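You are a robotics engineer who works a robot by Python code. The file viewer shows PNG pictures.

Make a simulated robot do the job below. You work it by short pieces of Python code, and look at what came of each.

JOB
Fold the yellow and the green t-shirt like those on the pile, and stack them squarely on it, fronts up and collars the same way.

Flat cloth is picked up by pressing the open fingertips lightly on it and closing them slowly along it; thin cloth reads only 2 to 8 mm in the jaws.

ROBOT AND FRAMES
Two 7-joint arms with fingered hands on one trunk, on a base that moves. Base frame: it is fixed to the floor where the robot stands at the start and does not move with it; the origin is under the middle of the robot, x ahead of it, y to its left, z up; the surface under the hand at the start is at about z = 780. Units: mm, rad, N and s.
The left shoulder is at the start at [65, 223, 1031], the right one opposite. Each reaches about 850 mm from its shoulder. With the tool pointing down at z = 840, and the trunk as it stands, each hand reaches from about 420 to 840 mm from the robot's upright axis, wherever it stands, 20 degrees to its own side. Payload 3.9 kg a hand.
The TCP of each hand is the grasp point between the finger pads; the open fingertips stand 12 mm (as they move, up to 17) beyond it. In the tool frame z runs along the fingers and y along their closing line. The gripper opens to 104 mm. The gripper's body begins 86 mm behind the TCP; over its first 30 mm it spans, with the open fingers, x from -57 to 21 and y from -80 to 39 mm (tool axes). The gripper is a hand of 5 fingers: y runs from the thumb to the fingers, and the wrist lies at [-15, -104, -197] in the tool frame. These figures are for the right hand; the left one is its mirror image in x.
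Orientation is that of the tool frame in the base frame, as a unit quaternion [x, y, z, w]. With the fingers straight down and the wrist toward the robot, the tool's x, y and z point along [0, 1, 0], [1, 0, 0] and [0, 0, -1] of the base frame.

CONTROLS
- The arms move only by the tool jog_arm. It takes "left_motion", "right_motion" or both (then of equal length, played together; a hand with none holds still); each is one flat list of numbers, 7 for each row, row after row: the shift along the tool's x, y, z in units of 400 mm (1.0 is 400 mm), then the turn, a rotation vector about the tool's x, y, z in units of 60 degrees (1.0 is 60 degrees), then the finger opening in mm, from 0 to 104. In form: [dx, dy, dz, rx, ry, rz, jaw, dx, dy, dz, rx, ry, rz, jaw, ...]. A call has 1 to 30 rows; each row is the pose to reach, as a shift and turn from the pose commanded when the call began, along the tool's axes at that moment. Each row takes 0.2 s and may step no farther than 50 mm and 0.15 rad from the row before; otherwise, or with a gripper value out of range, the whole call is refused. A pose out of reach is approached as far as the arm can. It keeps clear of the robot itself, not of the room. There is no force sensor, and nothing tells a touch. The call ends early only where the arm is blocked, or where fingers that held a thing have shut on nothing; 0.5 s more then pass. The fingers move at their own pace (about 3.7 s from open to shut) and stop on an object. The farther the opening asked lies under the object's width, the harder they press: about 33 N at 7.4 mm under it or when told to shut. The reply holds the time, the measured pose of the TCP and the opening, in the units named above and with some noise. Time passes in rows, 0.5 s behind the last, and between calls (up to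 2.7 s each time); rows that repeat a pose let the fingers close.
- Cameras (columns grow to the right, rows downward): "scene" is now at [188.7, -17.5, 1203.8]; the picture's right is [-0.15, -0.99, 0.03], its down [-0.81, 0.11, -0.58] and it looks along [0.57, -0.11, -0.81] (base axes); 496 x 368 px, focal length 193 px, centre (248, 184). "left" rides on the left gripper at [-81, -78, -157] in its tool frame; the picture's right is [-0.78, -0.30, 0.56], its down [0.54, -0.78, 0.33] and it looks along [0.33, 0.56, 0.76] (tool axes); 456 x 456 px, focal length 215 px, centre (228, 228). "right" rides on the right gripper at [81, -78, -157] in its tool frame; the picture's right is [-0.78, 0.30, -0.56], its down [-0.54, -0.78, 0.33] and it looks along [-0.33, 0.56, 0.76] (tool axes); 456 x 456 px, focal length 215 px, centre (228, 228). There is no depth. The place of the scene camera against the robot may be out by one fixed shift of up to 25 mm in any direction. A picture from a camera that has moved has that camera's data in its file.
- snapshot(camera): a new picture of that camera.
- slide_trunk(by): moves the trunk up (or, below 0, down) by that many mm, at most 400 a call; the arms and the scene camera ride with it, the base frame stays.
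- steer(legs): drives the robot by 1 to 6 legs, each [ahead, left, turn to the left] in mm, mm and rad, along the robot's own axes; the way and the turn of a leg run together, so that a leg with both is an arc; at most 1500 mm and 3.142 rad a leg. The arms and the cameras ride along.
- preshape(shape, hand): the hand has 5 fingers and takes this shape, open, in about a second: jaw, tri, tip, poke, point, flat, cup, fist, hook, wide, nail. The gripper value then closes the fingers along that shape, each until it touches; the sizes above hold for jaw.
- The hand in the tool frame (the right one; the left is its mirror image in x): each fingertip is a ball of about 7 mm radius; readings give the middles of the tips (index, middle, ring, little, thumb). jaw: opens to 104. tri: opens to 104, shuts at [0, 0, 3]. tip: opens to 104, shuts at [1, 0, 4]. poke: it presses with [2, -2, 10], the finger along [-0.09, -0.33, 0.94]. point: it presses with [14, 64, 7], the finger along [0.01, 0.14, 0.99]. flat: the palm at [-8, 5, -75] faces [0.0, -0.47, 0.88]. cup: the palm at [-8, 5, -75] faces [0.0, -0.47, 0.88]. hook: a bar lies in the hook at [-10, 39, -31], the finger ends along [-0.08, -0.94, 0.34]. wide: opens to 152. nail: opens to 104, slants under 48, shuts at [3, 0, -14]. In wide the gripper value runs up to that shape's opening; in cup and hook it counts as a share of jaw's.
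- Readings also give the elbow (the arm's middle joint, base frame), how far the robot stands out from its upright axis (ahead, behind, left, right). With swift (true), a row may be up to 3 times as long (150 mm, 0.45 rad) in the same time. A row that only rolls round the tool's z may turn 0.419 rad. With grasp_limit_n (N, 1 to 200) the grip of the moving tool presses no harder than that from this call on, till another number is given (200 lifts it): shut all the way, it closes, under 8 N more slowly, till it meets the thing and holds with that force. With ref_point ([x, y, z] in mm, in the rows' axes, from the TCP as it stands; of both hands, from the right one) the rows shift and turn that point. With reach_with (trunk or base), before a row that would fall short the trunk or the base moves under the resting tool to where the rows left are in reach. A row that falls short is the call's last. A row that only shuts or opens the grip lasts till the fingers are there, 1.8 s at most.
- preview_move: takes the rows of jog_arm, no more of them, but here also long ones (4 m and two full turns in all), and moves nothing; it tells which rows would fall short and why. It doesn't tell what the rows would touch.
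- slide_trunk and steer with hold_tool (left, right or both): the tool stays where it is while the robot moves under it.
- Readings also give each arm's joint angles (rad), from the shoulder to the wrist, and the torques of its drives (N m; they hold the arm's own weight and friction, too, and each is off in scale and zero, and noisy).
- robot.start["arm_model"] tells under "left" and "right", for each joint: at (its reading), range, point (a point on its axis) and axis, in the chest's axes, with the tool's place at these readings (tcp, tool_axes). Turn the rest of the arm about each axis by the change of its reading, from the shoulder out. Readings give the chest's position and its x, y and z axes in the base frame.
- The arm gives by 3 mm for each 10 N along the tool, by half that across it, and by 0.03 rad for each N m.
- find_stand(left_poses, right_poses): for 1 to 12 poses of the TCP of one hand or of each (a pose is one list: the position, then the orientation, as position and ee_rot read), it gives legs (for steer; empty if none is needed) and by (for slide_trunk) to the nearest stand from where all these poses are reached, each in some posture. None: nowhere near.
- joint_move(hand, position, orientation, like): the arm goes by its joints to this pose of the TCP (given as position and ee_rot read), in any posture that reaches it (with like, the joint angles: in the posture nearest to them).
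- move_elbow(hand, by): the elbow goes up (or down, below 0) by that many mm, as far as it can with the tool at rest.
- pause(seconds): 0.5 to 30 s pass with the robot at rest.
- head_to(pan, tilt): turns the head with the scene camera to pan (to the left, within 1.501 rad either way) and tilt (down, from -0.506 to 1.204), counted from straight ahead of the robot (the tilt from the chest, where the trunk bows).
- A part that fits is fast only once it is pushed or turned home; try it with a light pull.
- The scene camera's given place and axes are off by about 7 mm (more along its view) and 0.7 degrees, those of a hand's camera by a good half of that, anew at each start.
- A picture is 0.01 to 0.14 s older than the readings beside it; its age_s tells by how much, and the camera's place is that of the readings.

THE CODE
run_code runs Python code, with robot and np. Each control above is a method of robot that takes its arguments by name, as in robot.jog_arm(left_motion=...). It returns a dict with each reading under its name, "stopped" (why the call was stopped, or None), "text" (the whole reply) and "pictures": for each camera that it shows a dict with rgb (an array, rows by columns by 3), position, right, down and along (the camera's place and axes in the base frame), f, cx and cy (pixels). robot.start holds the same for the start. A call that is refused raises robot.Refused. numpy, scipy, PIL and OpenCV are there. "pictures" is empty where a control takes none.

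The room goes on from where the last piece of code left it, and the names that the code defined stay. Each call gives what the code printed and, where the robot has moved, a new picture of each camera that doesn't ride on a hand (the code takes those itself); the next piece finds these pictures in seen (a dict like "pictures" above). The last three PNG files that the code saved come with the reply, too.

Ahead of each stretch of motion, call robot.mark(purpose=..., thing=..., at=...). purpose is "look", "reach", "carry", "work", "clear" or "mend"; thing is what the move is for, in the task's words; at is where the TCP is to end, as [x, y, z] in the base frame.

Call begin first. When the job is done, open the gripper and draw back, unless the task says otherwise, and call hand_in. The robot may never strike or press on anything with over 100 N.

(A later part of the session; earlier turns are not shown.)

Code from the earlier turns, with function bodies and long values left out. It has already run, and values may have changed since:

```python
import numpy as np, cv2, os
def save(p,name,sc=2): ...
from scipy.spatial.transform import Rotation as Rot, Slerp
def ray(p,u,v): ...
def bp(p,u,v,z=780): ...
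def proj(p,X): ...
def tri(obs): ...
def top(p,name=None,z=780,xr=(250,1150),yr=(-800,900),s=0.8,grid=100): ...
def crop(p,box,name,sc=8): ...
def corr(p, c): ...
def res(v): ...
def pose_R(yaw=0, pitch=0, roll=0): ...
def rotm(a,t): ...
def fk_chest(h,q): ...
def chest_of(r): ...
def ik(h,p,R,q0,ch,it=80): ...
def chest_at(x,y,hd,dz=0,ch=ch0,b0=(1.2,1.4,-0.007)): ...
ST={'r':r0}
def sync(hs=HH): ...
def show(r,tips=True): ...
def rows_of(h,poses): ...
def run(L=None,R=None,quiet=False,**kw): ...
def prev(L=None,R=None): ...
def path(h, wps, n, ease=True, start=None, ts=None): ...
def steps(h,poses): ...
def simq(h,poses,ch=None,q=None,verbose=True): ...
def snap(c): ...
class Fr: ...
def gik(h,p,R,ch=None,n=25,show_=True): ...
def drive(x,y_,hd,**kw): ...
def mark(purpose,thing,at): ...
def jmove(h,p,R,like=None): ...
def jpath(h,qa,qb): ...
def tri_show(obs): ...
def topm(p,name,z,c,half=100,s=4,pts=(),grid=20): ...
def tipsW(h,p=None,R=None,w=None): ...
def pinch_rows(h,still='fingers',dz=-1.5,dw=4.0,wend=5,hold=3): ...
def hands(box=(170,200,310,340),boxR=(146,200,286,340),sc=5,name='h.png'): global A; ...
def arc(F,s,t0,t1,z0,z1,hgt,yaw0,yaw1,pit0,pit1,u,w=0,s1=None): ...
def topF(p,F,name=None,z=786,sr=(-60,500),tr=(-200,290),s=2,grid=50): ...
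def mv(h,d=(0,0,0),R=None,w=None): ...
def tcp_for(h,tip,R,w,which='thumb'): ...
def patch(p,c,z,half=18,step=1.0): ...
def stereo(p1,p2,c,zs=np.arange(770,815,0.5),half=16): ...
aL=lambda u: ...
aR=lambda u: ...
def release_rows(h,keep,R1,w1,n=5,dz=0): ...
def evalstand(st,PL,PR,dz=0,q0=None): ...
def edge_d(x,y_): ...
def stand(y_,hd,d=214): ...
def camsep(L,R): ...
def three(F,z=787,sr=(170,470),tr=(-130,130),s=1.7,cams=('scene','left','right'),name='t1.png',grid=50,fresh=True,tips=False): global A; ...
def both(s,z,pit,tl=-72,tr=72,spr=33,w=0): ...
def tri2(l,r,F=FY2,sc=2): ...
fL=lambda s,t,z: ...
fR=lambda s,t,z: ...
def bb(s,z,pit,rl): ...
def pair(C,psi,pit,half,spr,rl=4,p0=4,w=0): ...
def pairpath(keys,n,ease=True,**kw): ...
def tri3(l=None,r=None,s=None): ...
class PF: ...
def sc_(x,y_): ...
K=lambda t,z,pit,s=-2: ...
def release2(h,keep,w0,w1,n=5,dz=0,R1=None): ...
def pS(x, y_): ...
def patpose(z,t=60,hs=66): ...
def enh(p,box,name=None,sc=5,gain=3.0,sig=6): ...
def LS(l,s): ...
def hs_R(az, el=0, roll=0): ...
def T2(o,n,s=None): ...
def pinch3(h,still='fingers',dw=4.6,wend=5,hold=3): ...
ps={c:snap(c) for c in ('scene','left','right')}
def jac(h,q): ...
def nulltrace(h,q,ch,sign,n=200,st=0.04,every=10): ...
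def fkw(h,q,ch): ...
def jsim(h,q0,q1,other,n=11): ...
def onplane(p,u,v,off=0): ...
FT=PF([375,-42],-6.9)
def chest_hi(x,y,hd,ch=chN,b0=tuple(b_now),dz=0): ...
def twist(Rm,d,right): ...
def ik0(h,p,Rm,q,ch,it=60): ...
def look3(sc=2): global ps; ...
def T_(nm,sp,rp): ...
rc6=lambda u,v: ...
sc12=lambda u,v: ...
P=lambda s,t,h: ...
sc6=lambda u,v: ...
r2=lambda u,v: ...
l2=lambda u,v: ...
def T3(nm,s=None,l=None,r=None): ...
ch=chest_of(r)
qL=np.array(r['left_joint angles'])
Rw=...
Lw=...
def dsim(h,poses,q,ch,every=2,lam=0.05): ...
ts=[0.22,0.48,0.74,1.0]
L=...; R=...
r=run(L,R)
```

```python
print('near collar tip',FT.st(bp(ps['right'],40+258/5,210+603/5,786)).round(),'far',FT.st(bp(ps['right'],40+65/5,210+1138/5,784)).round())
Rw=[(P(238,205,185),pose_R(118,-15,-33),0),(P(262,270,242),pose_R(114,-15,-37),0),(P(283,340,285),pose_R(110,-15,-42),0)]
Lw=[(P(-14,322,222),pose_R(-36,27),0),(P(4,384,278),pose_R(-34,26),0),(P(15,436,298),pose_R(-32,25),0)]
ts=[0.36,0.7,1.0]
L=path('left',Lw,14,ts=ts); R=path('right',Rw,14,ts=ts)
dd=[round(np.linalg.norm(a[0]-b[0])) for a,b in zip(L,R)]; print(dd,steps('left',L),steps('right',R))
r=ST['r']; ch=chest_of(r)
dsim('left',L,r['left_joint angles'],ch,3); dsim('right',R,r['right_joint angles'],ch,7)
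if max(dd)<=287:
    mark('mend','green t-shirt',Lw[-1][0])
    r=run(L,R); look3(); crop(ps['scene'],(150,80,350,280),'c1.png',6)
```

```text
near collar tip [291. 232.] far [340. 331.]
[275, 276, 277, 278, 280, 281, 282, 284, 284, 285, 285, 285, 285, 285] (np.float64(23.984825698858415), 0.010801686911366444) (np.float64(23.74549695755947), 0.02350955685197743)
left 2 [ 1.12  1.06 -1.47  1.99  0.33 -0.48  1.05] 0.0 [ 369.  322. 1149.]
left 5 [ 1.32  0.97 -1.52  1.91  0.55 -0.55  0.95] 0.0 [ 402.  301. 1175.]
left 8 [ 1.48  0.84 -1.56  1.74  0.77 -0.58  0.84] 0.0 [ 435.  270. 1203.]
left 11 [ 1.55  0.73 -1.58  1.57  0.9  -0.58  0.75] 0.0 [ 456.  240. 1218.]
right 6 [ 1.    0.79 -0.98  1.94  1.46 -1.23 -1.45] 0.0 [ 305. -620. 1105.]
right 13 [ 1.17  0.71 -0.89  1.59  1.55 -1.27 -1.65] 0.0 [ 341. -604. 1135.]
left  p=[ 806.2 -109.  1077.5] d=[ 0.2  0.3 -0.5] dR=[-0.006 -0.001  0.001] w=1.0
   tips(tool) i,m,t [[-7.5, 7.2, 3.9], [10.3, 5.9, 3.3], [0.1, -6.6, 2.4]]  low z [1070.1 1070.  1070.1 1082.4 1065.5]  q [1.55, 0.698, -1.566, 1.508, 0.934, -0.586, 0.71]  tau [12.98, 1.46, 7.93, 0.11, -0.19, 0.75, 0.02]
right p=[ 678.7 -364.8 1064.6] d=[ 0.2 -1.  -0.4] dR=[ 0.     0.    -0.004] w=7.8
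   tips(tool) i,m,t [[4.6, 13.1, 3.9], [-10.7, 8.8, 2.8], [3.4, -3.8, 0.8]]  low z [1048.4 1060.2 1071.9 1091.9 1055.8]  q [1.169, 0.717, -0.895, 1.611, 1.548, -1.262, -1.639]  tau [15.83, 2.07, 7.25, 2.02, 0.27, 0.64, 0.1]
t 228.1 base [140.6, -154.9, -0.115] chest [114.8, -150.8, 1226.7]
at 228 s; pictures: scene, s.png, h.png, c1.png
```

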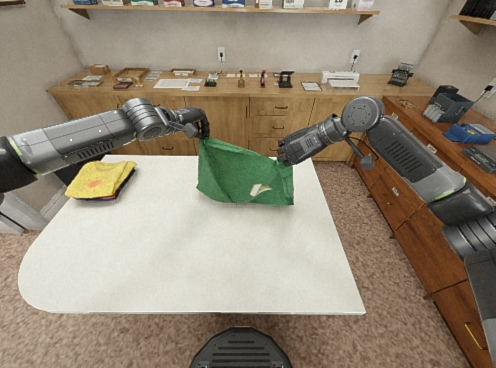

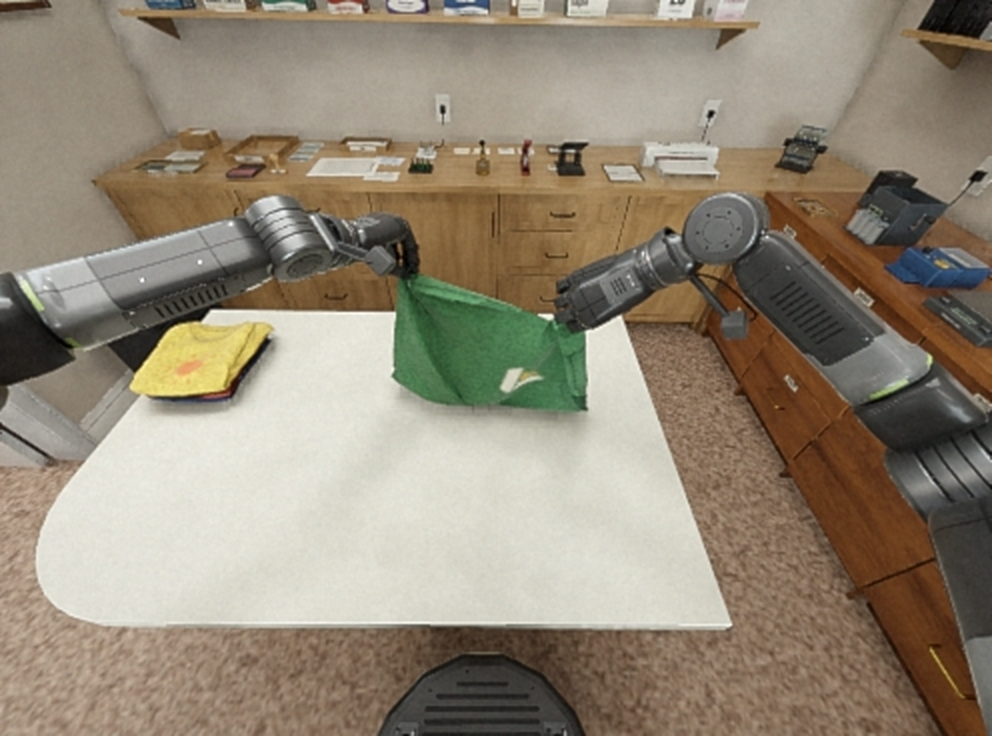

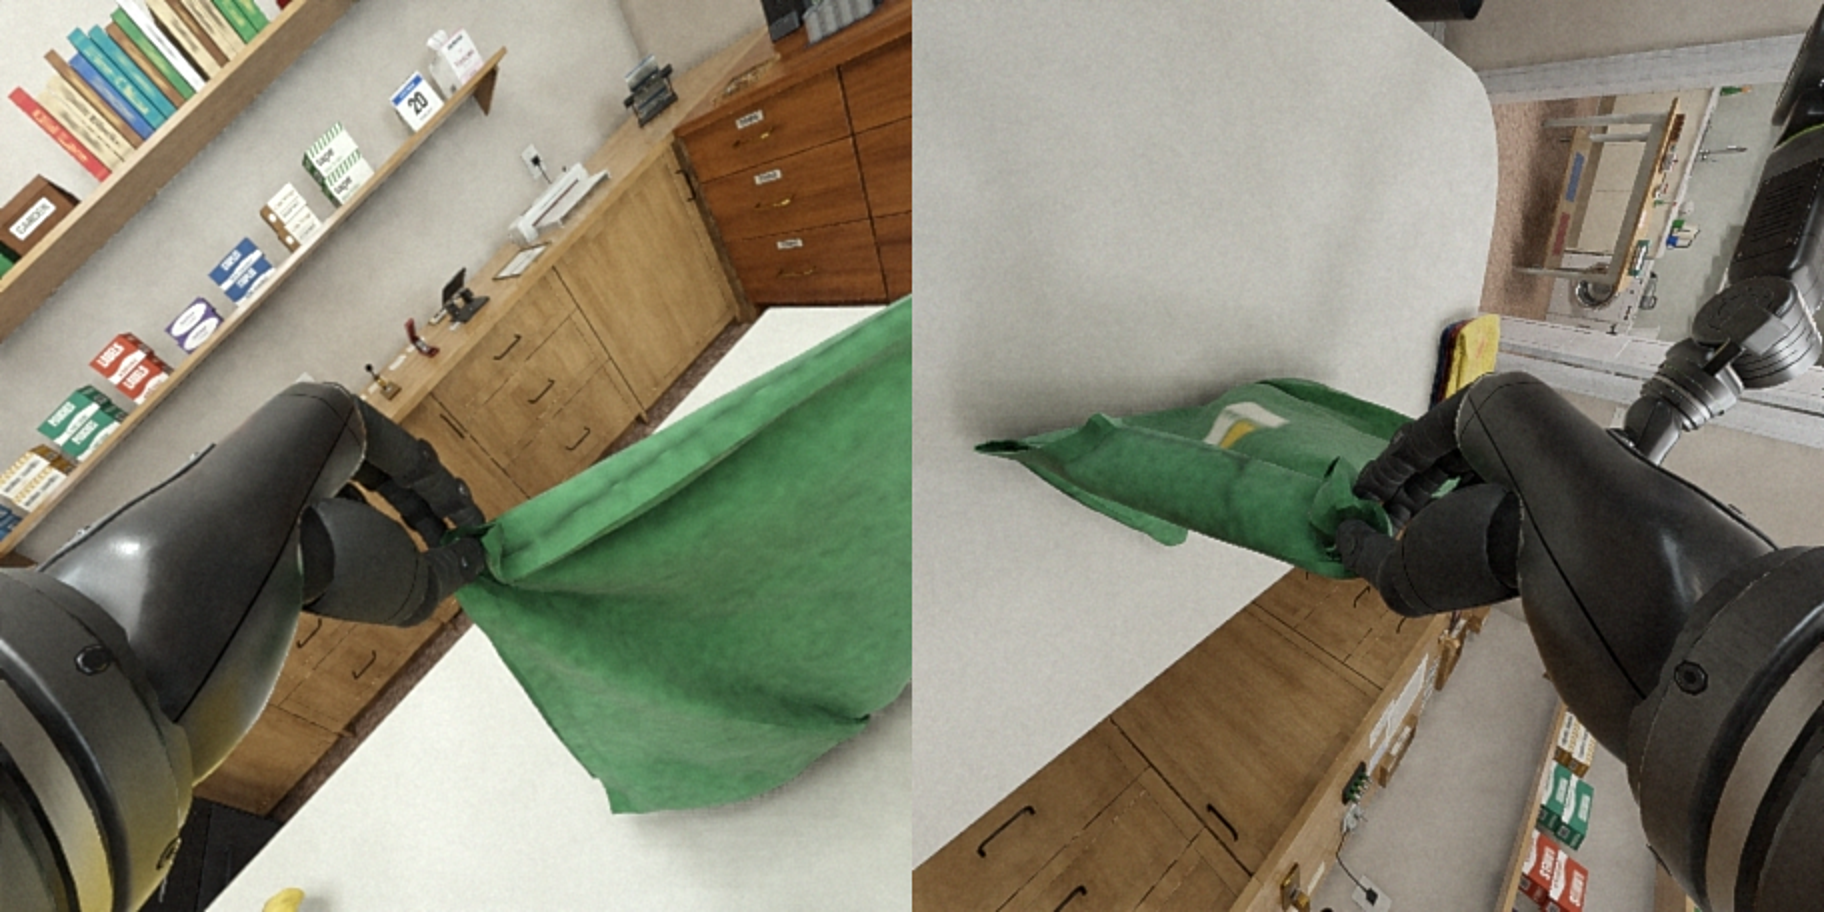

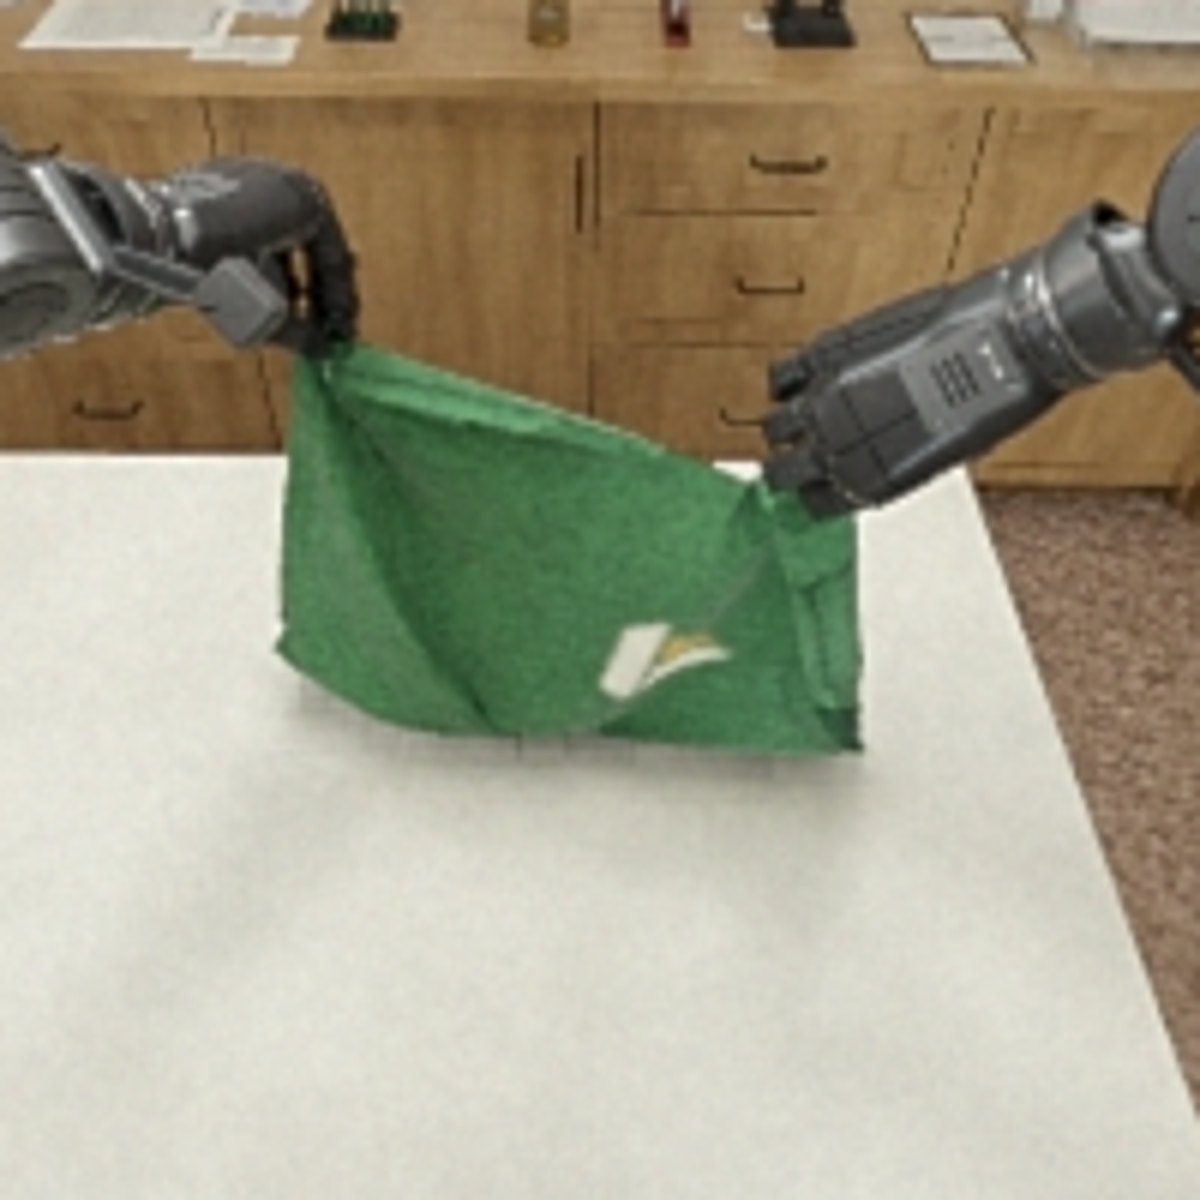

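```python
sc6=lambda u,v:(150+u/6-.5,80+v/6-.5)
T3('far hem',s=sc6(277,651),l=l2(615,813))
T3('kink',s=sc6(492,732),l=l2(868,718))
T3('near collar',s=sc6(822,705),r=r2(1102,413))
T3('far collar',s=sc6(862,750),r=r2(975,448))
print(FT.st(bp(ps['right'],*r2(1180,545),784)))
```

```text
far hem s,t [-60. 434.] h 41 [[0.1, -0.0], [-0.2, 0.3]]
kink s,t [ 97. 372.] h 32 [[0.7, -0.5], [0.2, 3.3]]
near collar s,t [301. 328.] h 108 [[0.4, 0.9], [2.6, 2.0]]
far collar s,t [346. 361.] h 23 [[0.3, 0.5], [1.9, 1.0]]
[216.4 535.2]
at 228 s; pictures: none, as the robot has not moved
```

```python
Lw=[(P(13,437,267),pose_R(-34,25),0),(P(4,405,250),pose_R(-35,25),0),(P(-4,368,234),pose_R(-37,26),0),(P(-10,338,220),pose_R(-38,27),0)]
Rw=[(P(279,337,280),pose_R(112,-15,-41),0),(P(270,304,266),pose_R(117,-15,-39),0),(P(257,258,238),pose_R(123,-15,-36),0),(P(244,215,202),pose_R(128,-15,-33),0)]
ts=[0.22,0.48,0.75,1.0]
L=path('left',Lw,13,ts=ts); R=path('right',Rw,13,ts=ts)
dd=[round(np.linalg.norm(a[0]-b[0])) for a,b in zip(L,R)]; print(dd,steps('left',L),steps('right',R))
r=ST['r']; ch=chest_of(r)
dsim('left',L,r['left_joint angles'],ch,4); dsim('right',R,r['right_joint angles'],ch,4)
if max(dd)<=287:
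    mark('carry','green t-shirt',Rw[-1][0])
    r=run(L,R); look3(); crop(ps['scene'],(150,100,350,300),'c1.png',6)
```

```text
[285, 285, 284, 285, 285, 285, 285, 284, 283, 283, 283, 283, 283] (np.float64(16.517580313748713), 0.015378849081417428) (np.float64(19.806602569651883), 0.037424136510315884)
left 3 [ 1.5   0.7  -1.59  1.47  0.93 -0.5   0.66] 0.0 [ 463.  229. 1203.]
left 7 [ 1.41  0.84 -1.56  1.69  0.77 -0.5   0.77] 0.0 [ 434.  269. 1186.]
left 11 [ 1.31  0.94 -1.51  1.84  0.62 -0.48  0.85] 0.0 [ 409.  295. 1171.]
right 3 [ 1.17  0.7  -0.9   1.59  1.57 -1.29 -1.68] 0.0 [ 344. -603. 1133.]
right 7 [ 1.1   0.75 -0.92  1.75  1.61 -1.31 -1.67] 0.0 [ 326. -614. 1121.]
right 11 [ 1.02  0.78 -0.97  1.89  1.59 -1.3  -1.66] 0.0 [ 311. -618. 1106.]
left  p=[712.2 -71.5 999.6] d=[ 0.4  1.2 -0.4] dR=[ 0.003 -0.003  0.005] w=1.0
   tips(tool) i,m,t [[-7.5, 7.2, 3.9], [10.3, 5.9, 3.3], [0.1, -6.6, 2.4]]  low z [ 992.4  992.4  992.5 1004.8  987.5]  q [1.272, 0.958, -1.487, 1.859, 0.597, -0.489, 0.855]  tau [10.32, 2.39, 7.53, 1.19, -0.07, 0.69, -0.11]
right p=[ 559.  -309.9  981.5] d=[-0.1  0.2 -0.5] dR=[-0.    -0.    -0.001] w=7.7
   tips(tool) i,m,t [[4.6, 13.1, 3.9], [-10.7, 8.8, 2.8], [2.8, -2.4, 0.1]]  low z [ 965.5  975.6  985.5 1004.9  973.6]  q [0.993, 0.777, -0.967, 1.911, 1.573, -1.307, -1.655]  tau [12.87, 2.87, 7.05, 1.77, 0.47, 0.38, 0.05]
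t 231.4 base [140.6, -154.9, -0.115] chest [113.6, -150.1, 1227.0]
at 232 s; pictures: scene, s.png, h.png, c1.png
```

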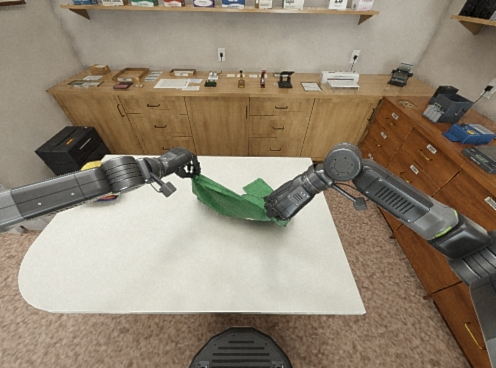

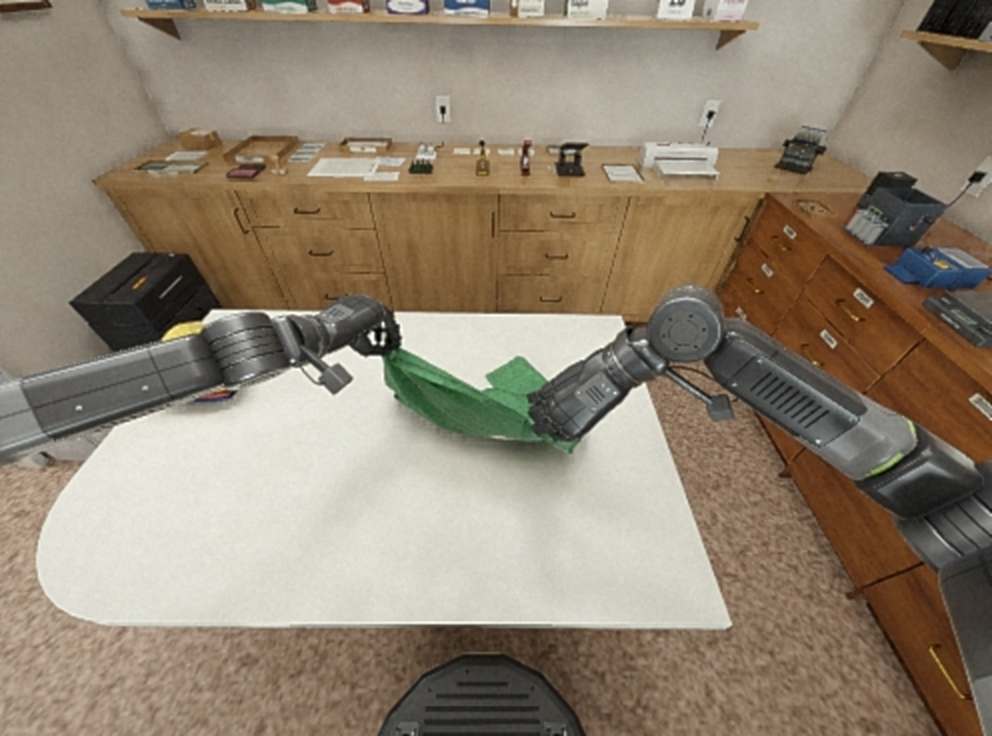

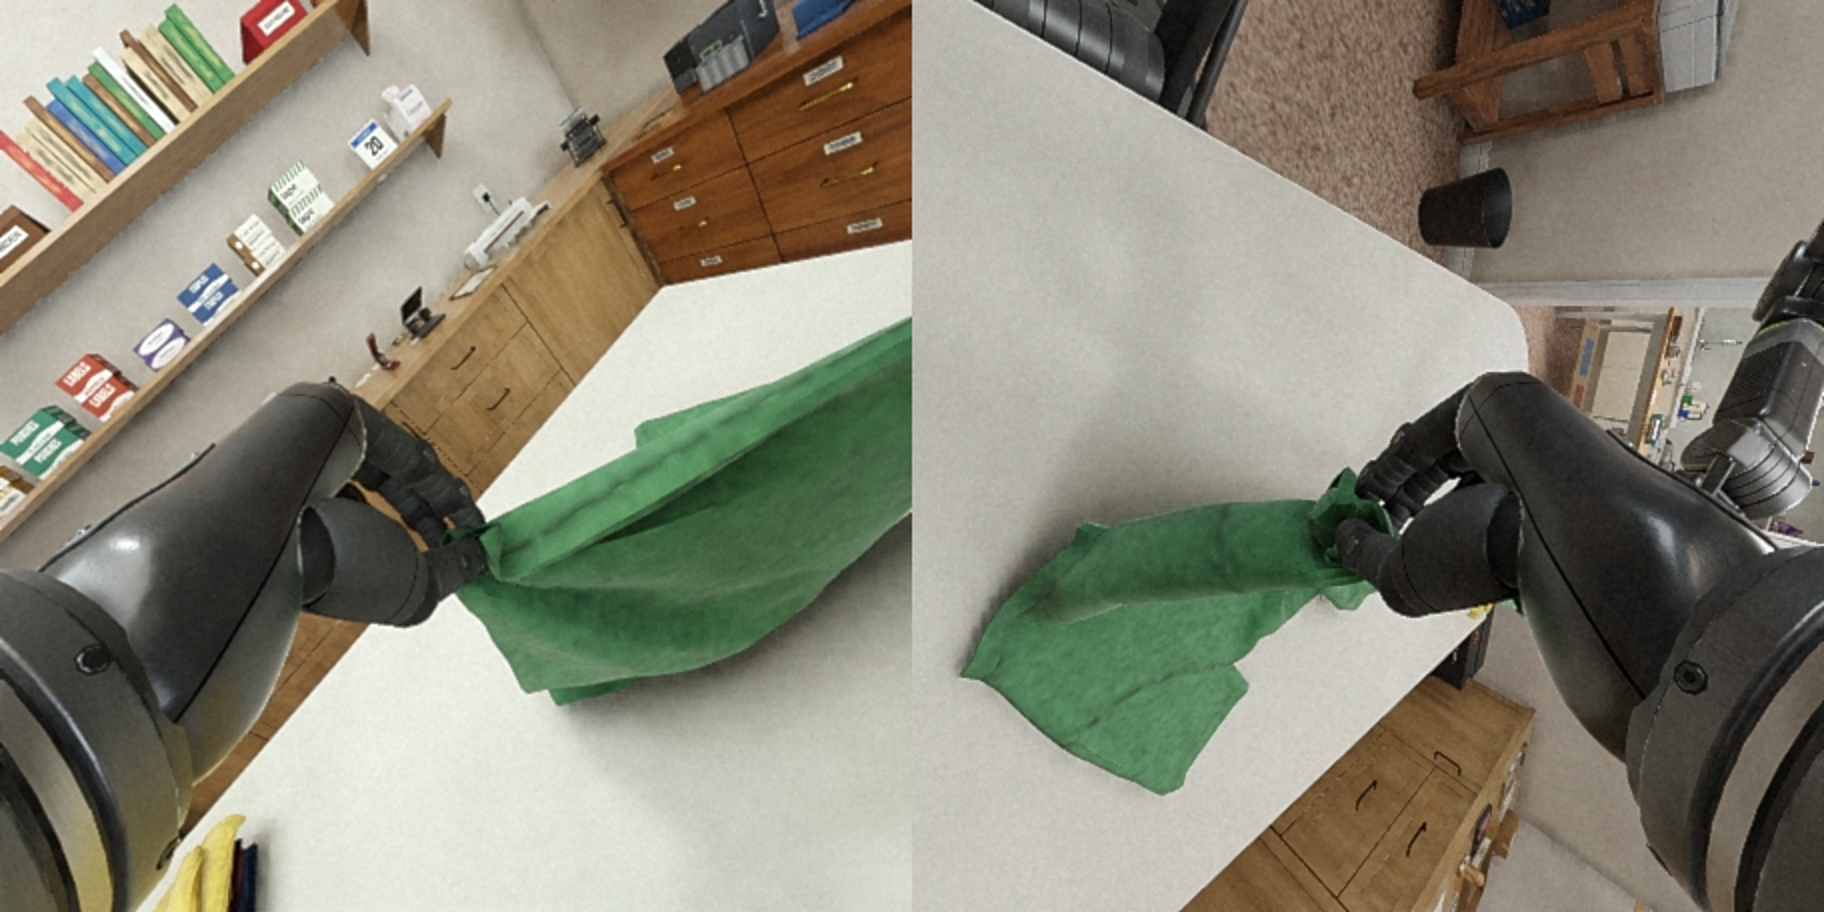

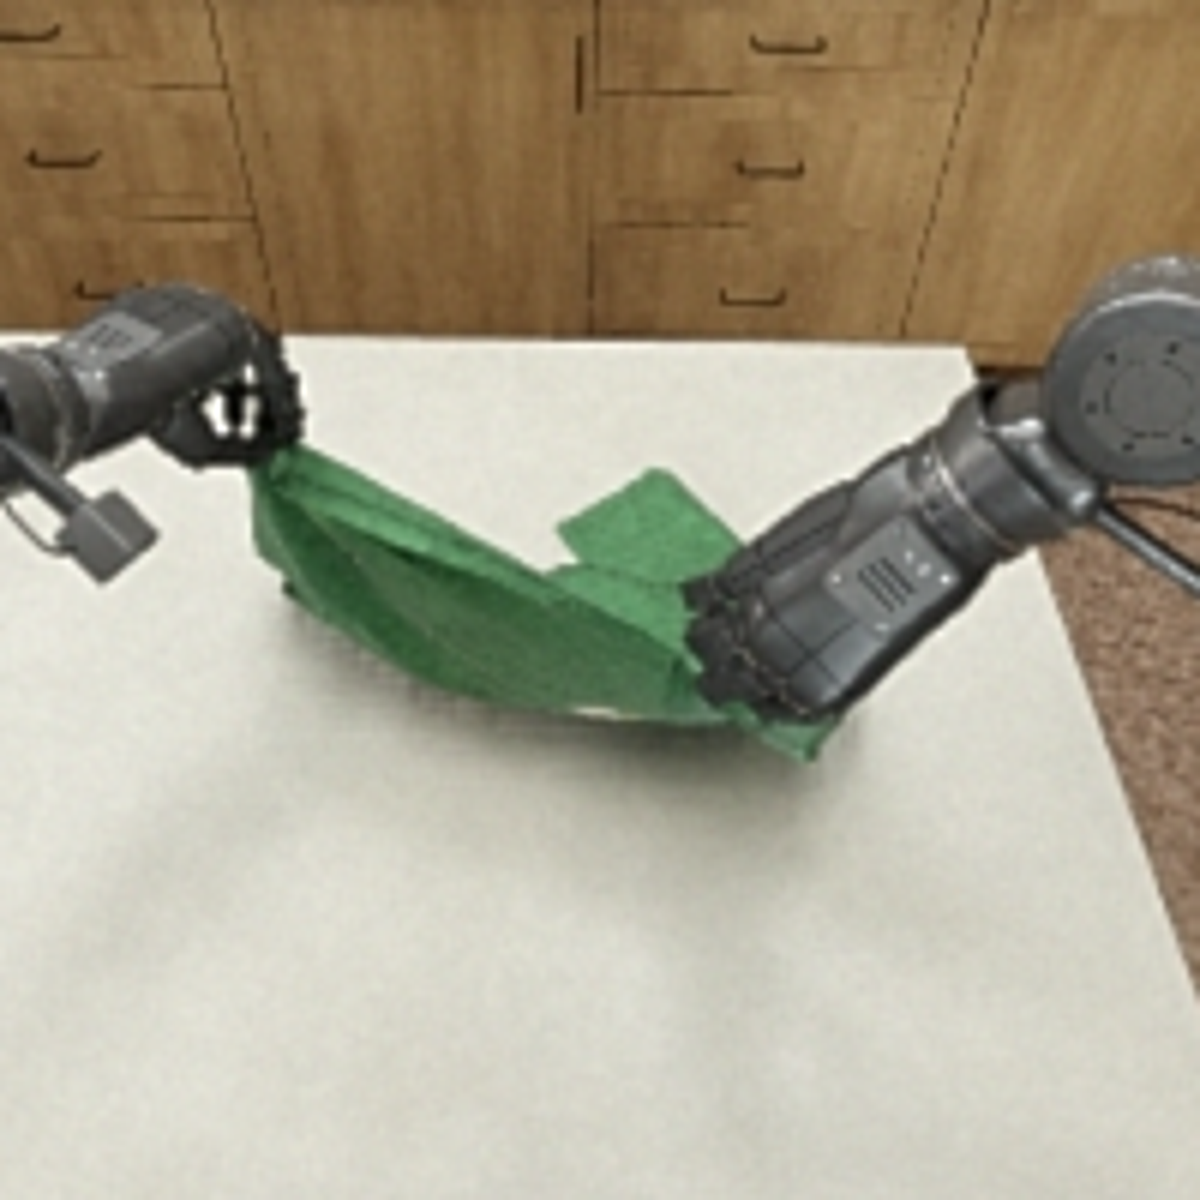

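```python
crop(ps['left'],(210,270,380,380),'c1.png',8)
crop(ps['right'],(10,230,250,410),'c2.png',6)
sc6=lambda u,v:(150+u/6-.5,100+v/6-.5)
T3('hem low piece',s=sc6(286,592),l=l2(556,704))
T3('hem upper corner',s=sc6(258,552),l=l2(526,692))
T3('near collar',s=sc6(812,760),r=r2(1083,524))
print('far collar',FT.st(bp(ps['right'],*r2(962,677),784)))
for q in ((1352,608),(1322,597),(1280,628),(1235,663)): print(q,FT.st(bp(ps['right'],*r2(*q),785)).round())
```

```text
hem low piece s,t [-58. 411.] h 1 [[-0.0, 0.1], [-0.1, -0.2]]
hem upper corner s,t [-56. 377.] h 81 [[-0.1, 0.5], [-1.0, -1.5]]
near collar s,t [296. 254.] h 32 [[0.2, 0.6], [1.0, 1.6]]
far collar [349.3 342.7]
(1352, 608) [-17. 444.]
(1322, 597) [ 44. 406.]
(1280, 628) [106. 419.]
(1235, 663) [160. 432.]
at 232 s; pictures: c1.png, c2.png
```

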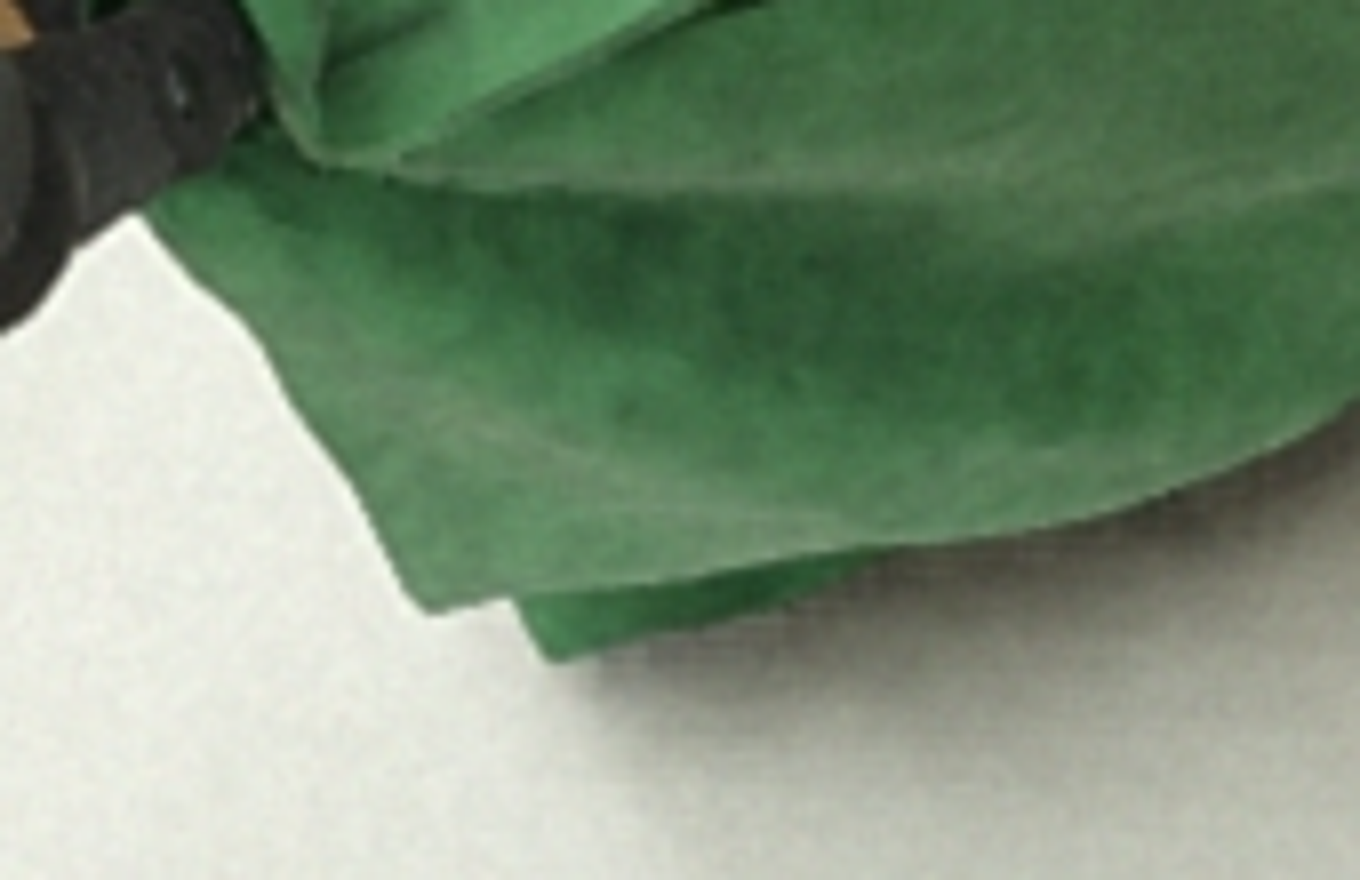

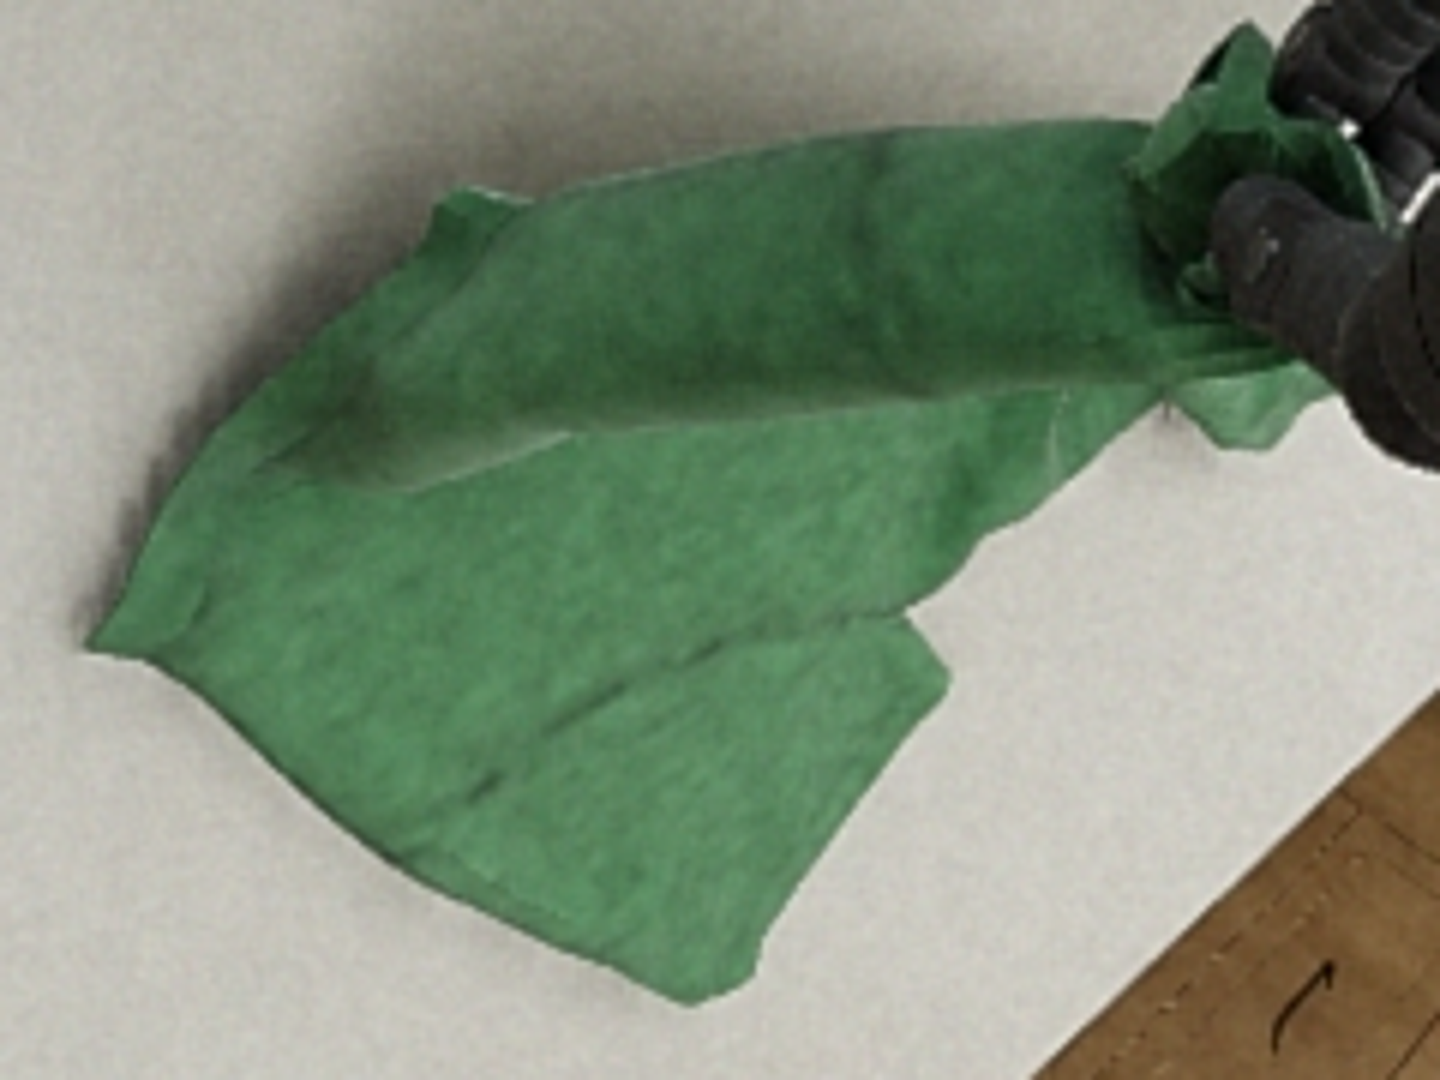

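```python
Lw=[(P(-32,288,213),pose_R(-38,27),0),(P(-72,240,200),pose_R(-37,27),0),(P(-108,205,166),pose_R(-35,27),0)]
Rw=[(P(230,203,174),pose_R(129,-15,-32),0),(P(190,190,155),pose_R(130,-15,-31),0),(P(155,172,130),pose_R(131,-15,-30),0)]
ts=[0.33,0.68,1.0]
L=path('left',Lw,11,ts=ts); R=path('right',Rw,11,ts=ts)
dd=[round(np.linalg.norm(a[0]-b[0])) for a,b in zip(L,R)]; print(dd,steps('left',L),steps('right',R))
r=ST['r']; ch=chest_of(r)
dsim('left',L,r['left_joint angles'],ch,5); dsim('right',R,r['right_joint angles'],ch,5)
if max(dd)<=287:
    mark('carry','green t-shirt',Rw[-1][0])
    r=run(L,R); look3(); crop(ps['scene'],(130,120,330,320),'c1.png',6)
```

```text
[282, 281, 279, 278, 276, 273, 271, 269, 269, 268, 267] (np.float64(21.29585156333957), 0.009982875702630203) (np.float64(15.961335327366566), 0.0068126819649211405)
left 4 [ 1.16  1.16 -1.44  2.08  0.47 -0.48  0.94] 0.0 [ 349.  341. 1167.]
left 9 [ 0.89  1.39 -1.36  2.19  0.11 -0.35  1.21] 0.0 [ 278.  376. 1180.]
right 4 [ 0.95  0.73 -1.03  1.92  1.49 -1.27 -1.63] 0.0 [ 311. -604. 1084.]
right 9 [ 0.92  0.58 -1.12  1.91  1.35 -1.24 -1.51] 0.0 [ 333. -567. 1061.]
left  p=[592.4  40.6 945.5] d=[ 0.9  0.  -0.5] dR=[-0.001 -0.002 -0.004] w=1.0
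   tips(tool) i,m,t [[-7.5, 7.2, 3.9], [10.3, 5.9, 3.3], [0.1, -6.6, 2.4]]  low z [938.3 938.3 938.3 950.6 933.4]  q [0.834, 1.408, -1.335, 2.189, 0.021, -0.335, 1.279]  tau [6.0, 7.52, 5.99, 1.6, 0.02, 0.15, -0.05]
right p=[ 526.7 -215.9  910. ] d=[-0.4  0.6  0. ] dR=[-0.    -0.002 -0.002] w=7.7
   tips(tool) i,m,t [[4.6, 13.1, 3.9], [-10.7, 8.8, 2.8], [2.5, -4.5, 0.5]]  low z [894.1 903.5 912.9 931.9 902.5]  q [0.923, 0.574, -1.143, 1.92, 1.328, -1.227, -1.485]  tau [12.93, 1.27, 6.52, 3.16, 0.27, 0.49, 0.07]
t 235.3 base [140.6, -154.9, -0.115] chest [112.9, -149.1, 1226.6]
at 236 s; pictures: scene, s.png, h.png, c1.png
```

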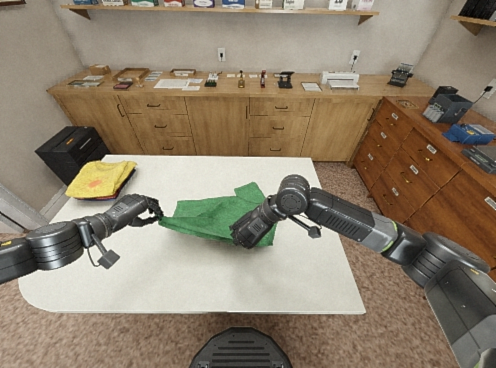

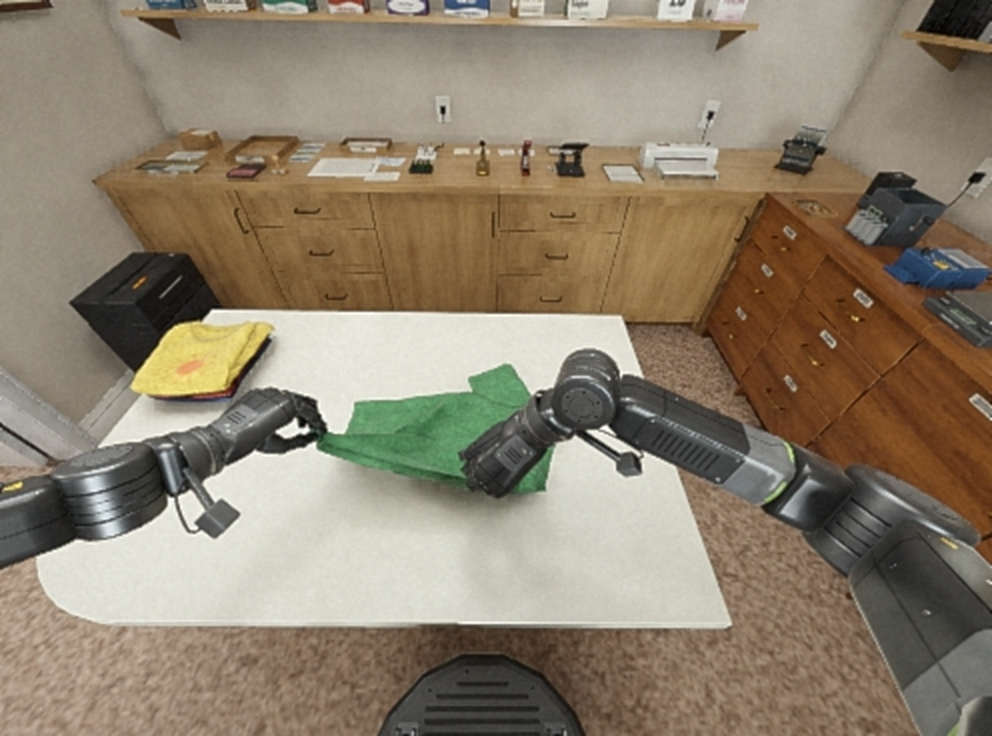

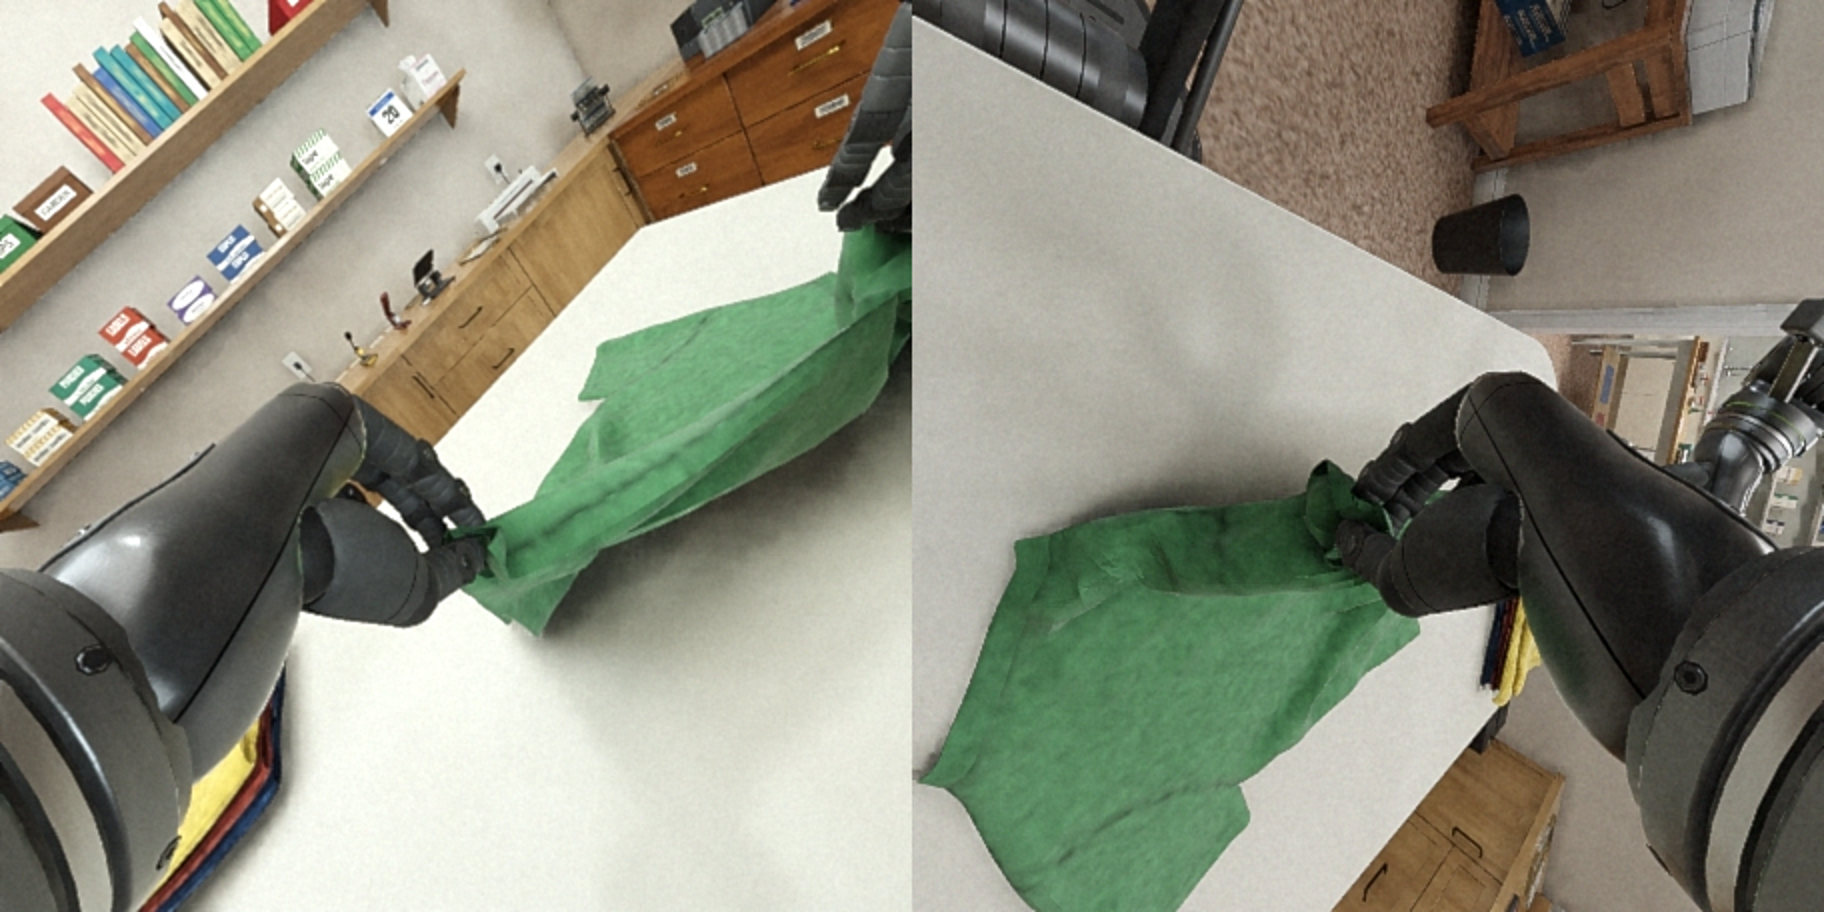

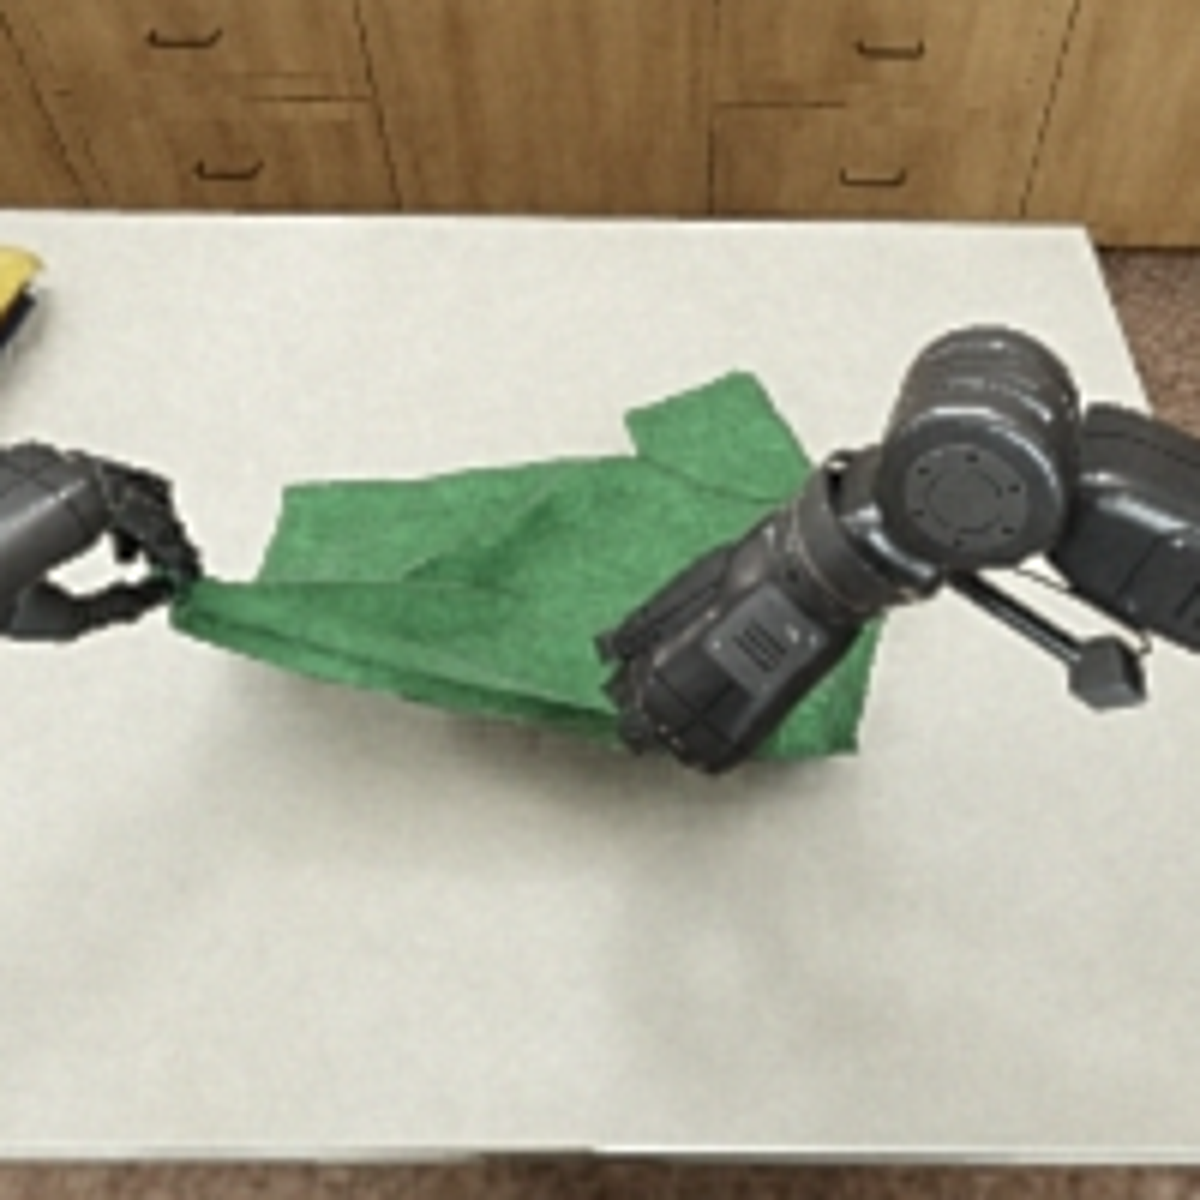

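```python
topF(ps['scene'],FT,'t1.png',z=784,sr=(-250,400),tr=(0,560),s=1.7)
topF(ps['right'],FT,'t2.png',z=784,sr=(-250,400),tr=(0,560),s=1.7)
sc6=lambda u,v:(130+u/6-.5,120+v/6-.5)
for nm,q in (('far hem',(283,487)),('armpit',(637,455)),('cuff low',(625,413)),('cuff up',(748,371)),('near collar',(857,752))):
    print(nm,FT.st(bp(ps['scene'],*sc6(*q),784)).round())
for nm,q in (('far hem',(1419,633)),('armpit',(1238,785)),('cuff low',(1249,820)),('far collar',(920,781)),('near collar',(1016,541))):
    print(nm,FT.st(bp(ps['right'],*r2(*q),784)).round())
```

```text
far hem [-141.  394.]
armpit [107. 426.]
cuff low [ 96. 467.]
cuff up [190. 512.]
near collar [246. 197.]
far hem [-132.  388.]
armpit [117. 420.]
cuff low [104. 462.]
far collar [285. 296.]
near collar [252. 194.]
at 236 s; pictures: t1.png, t2.png
```

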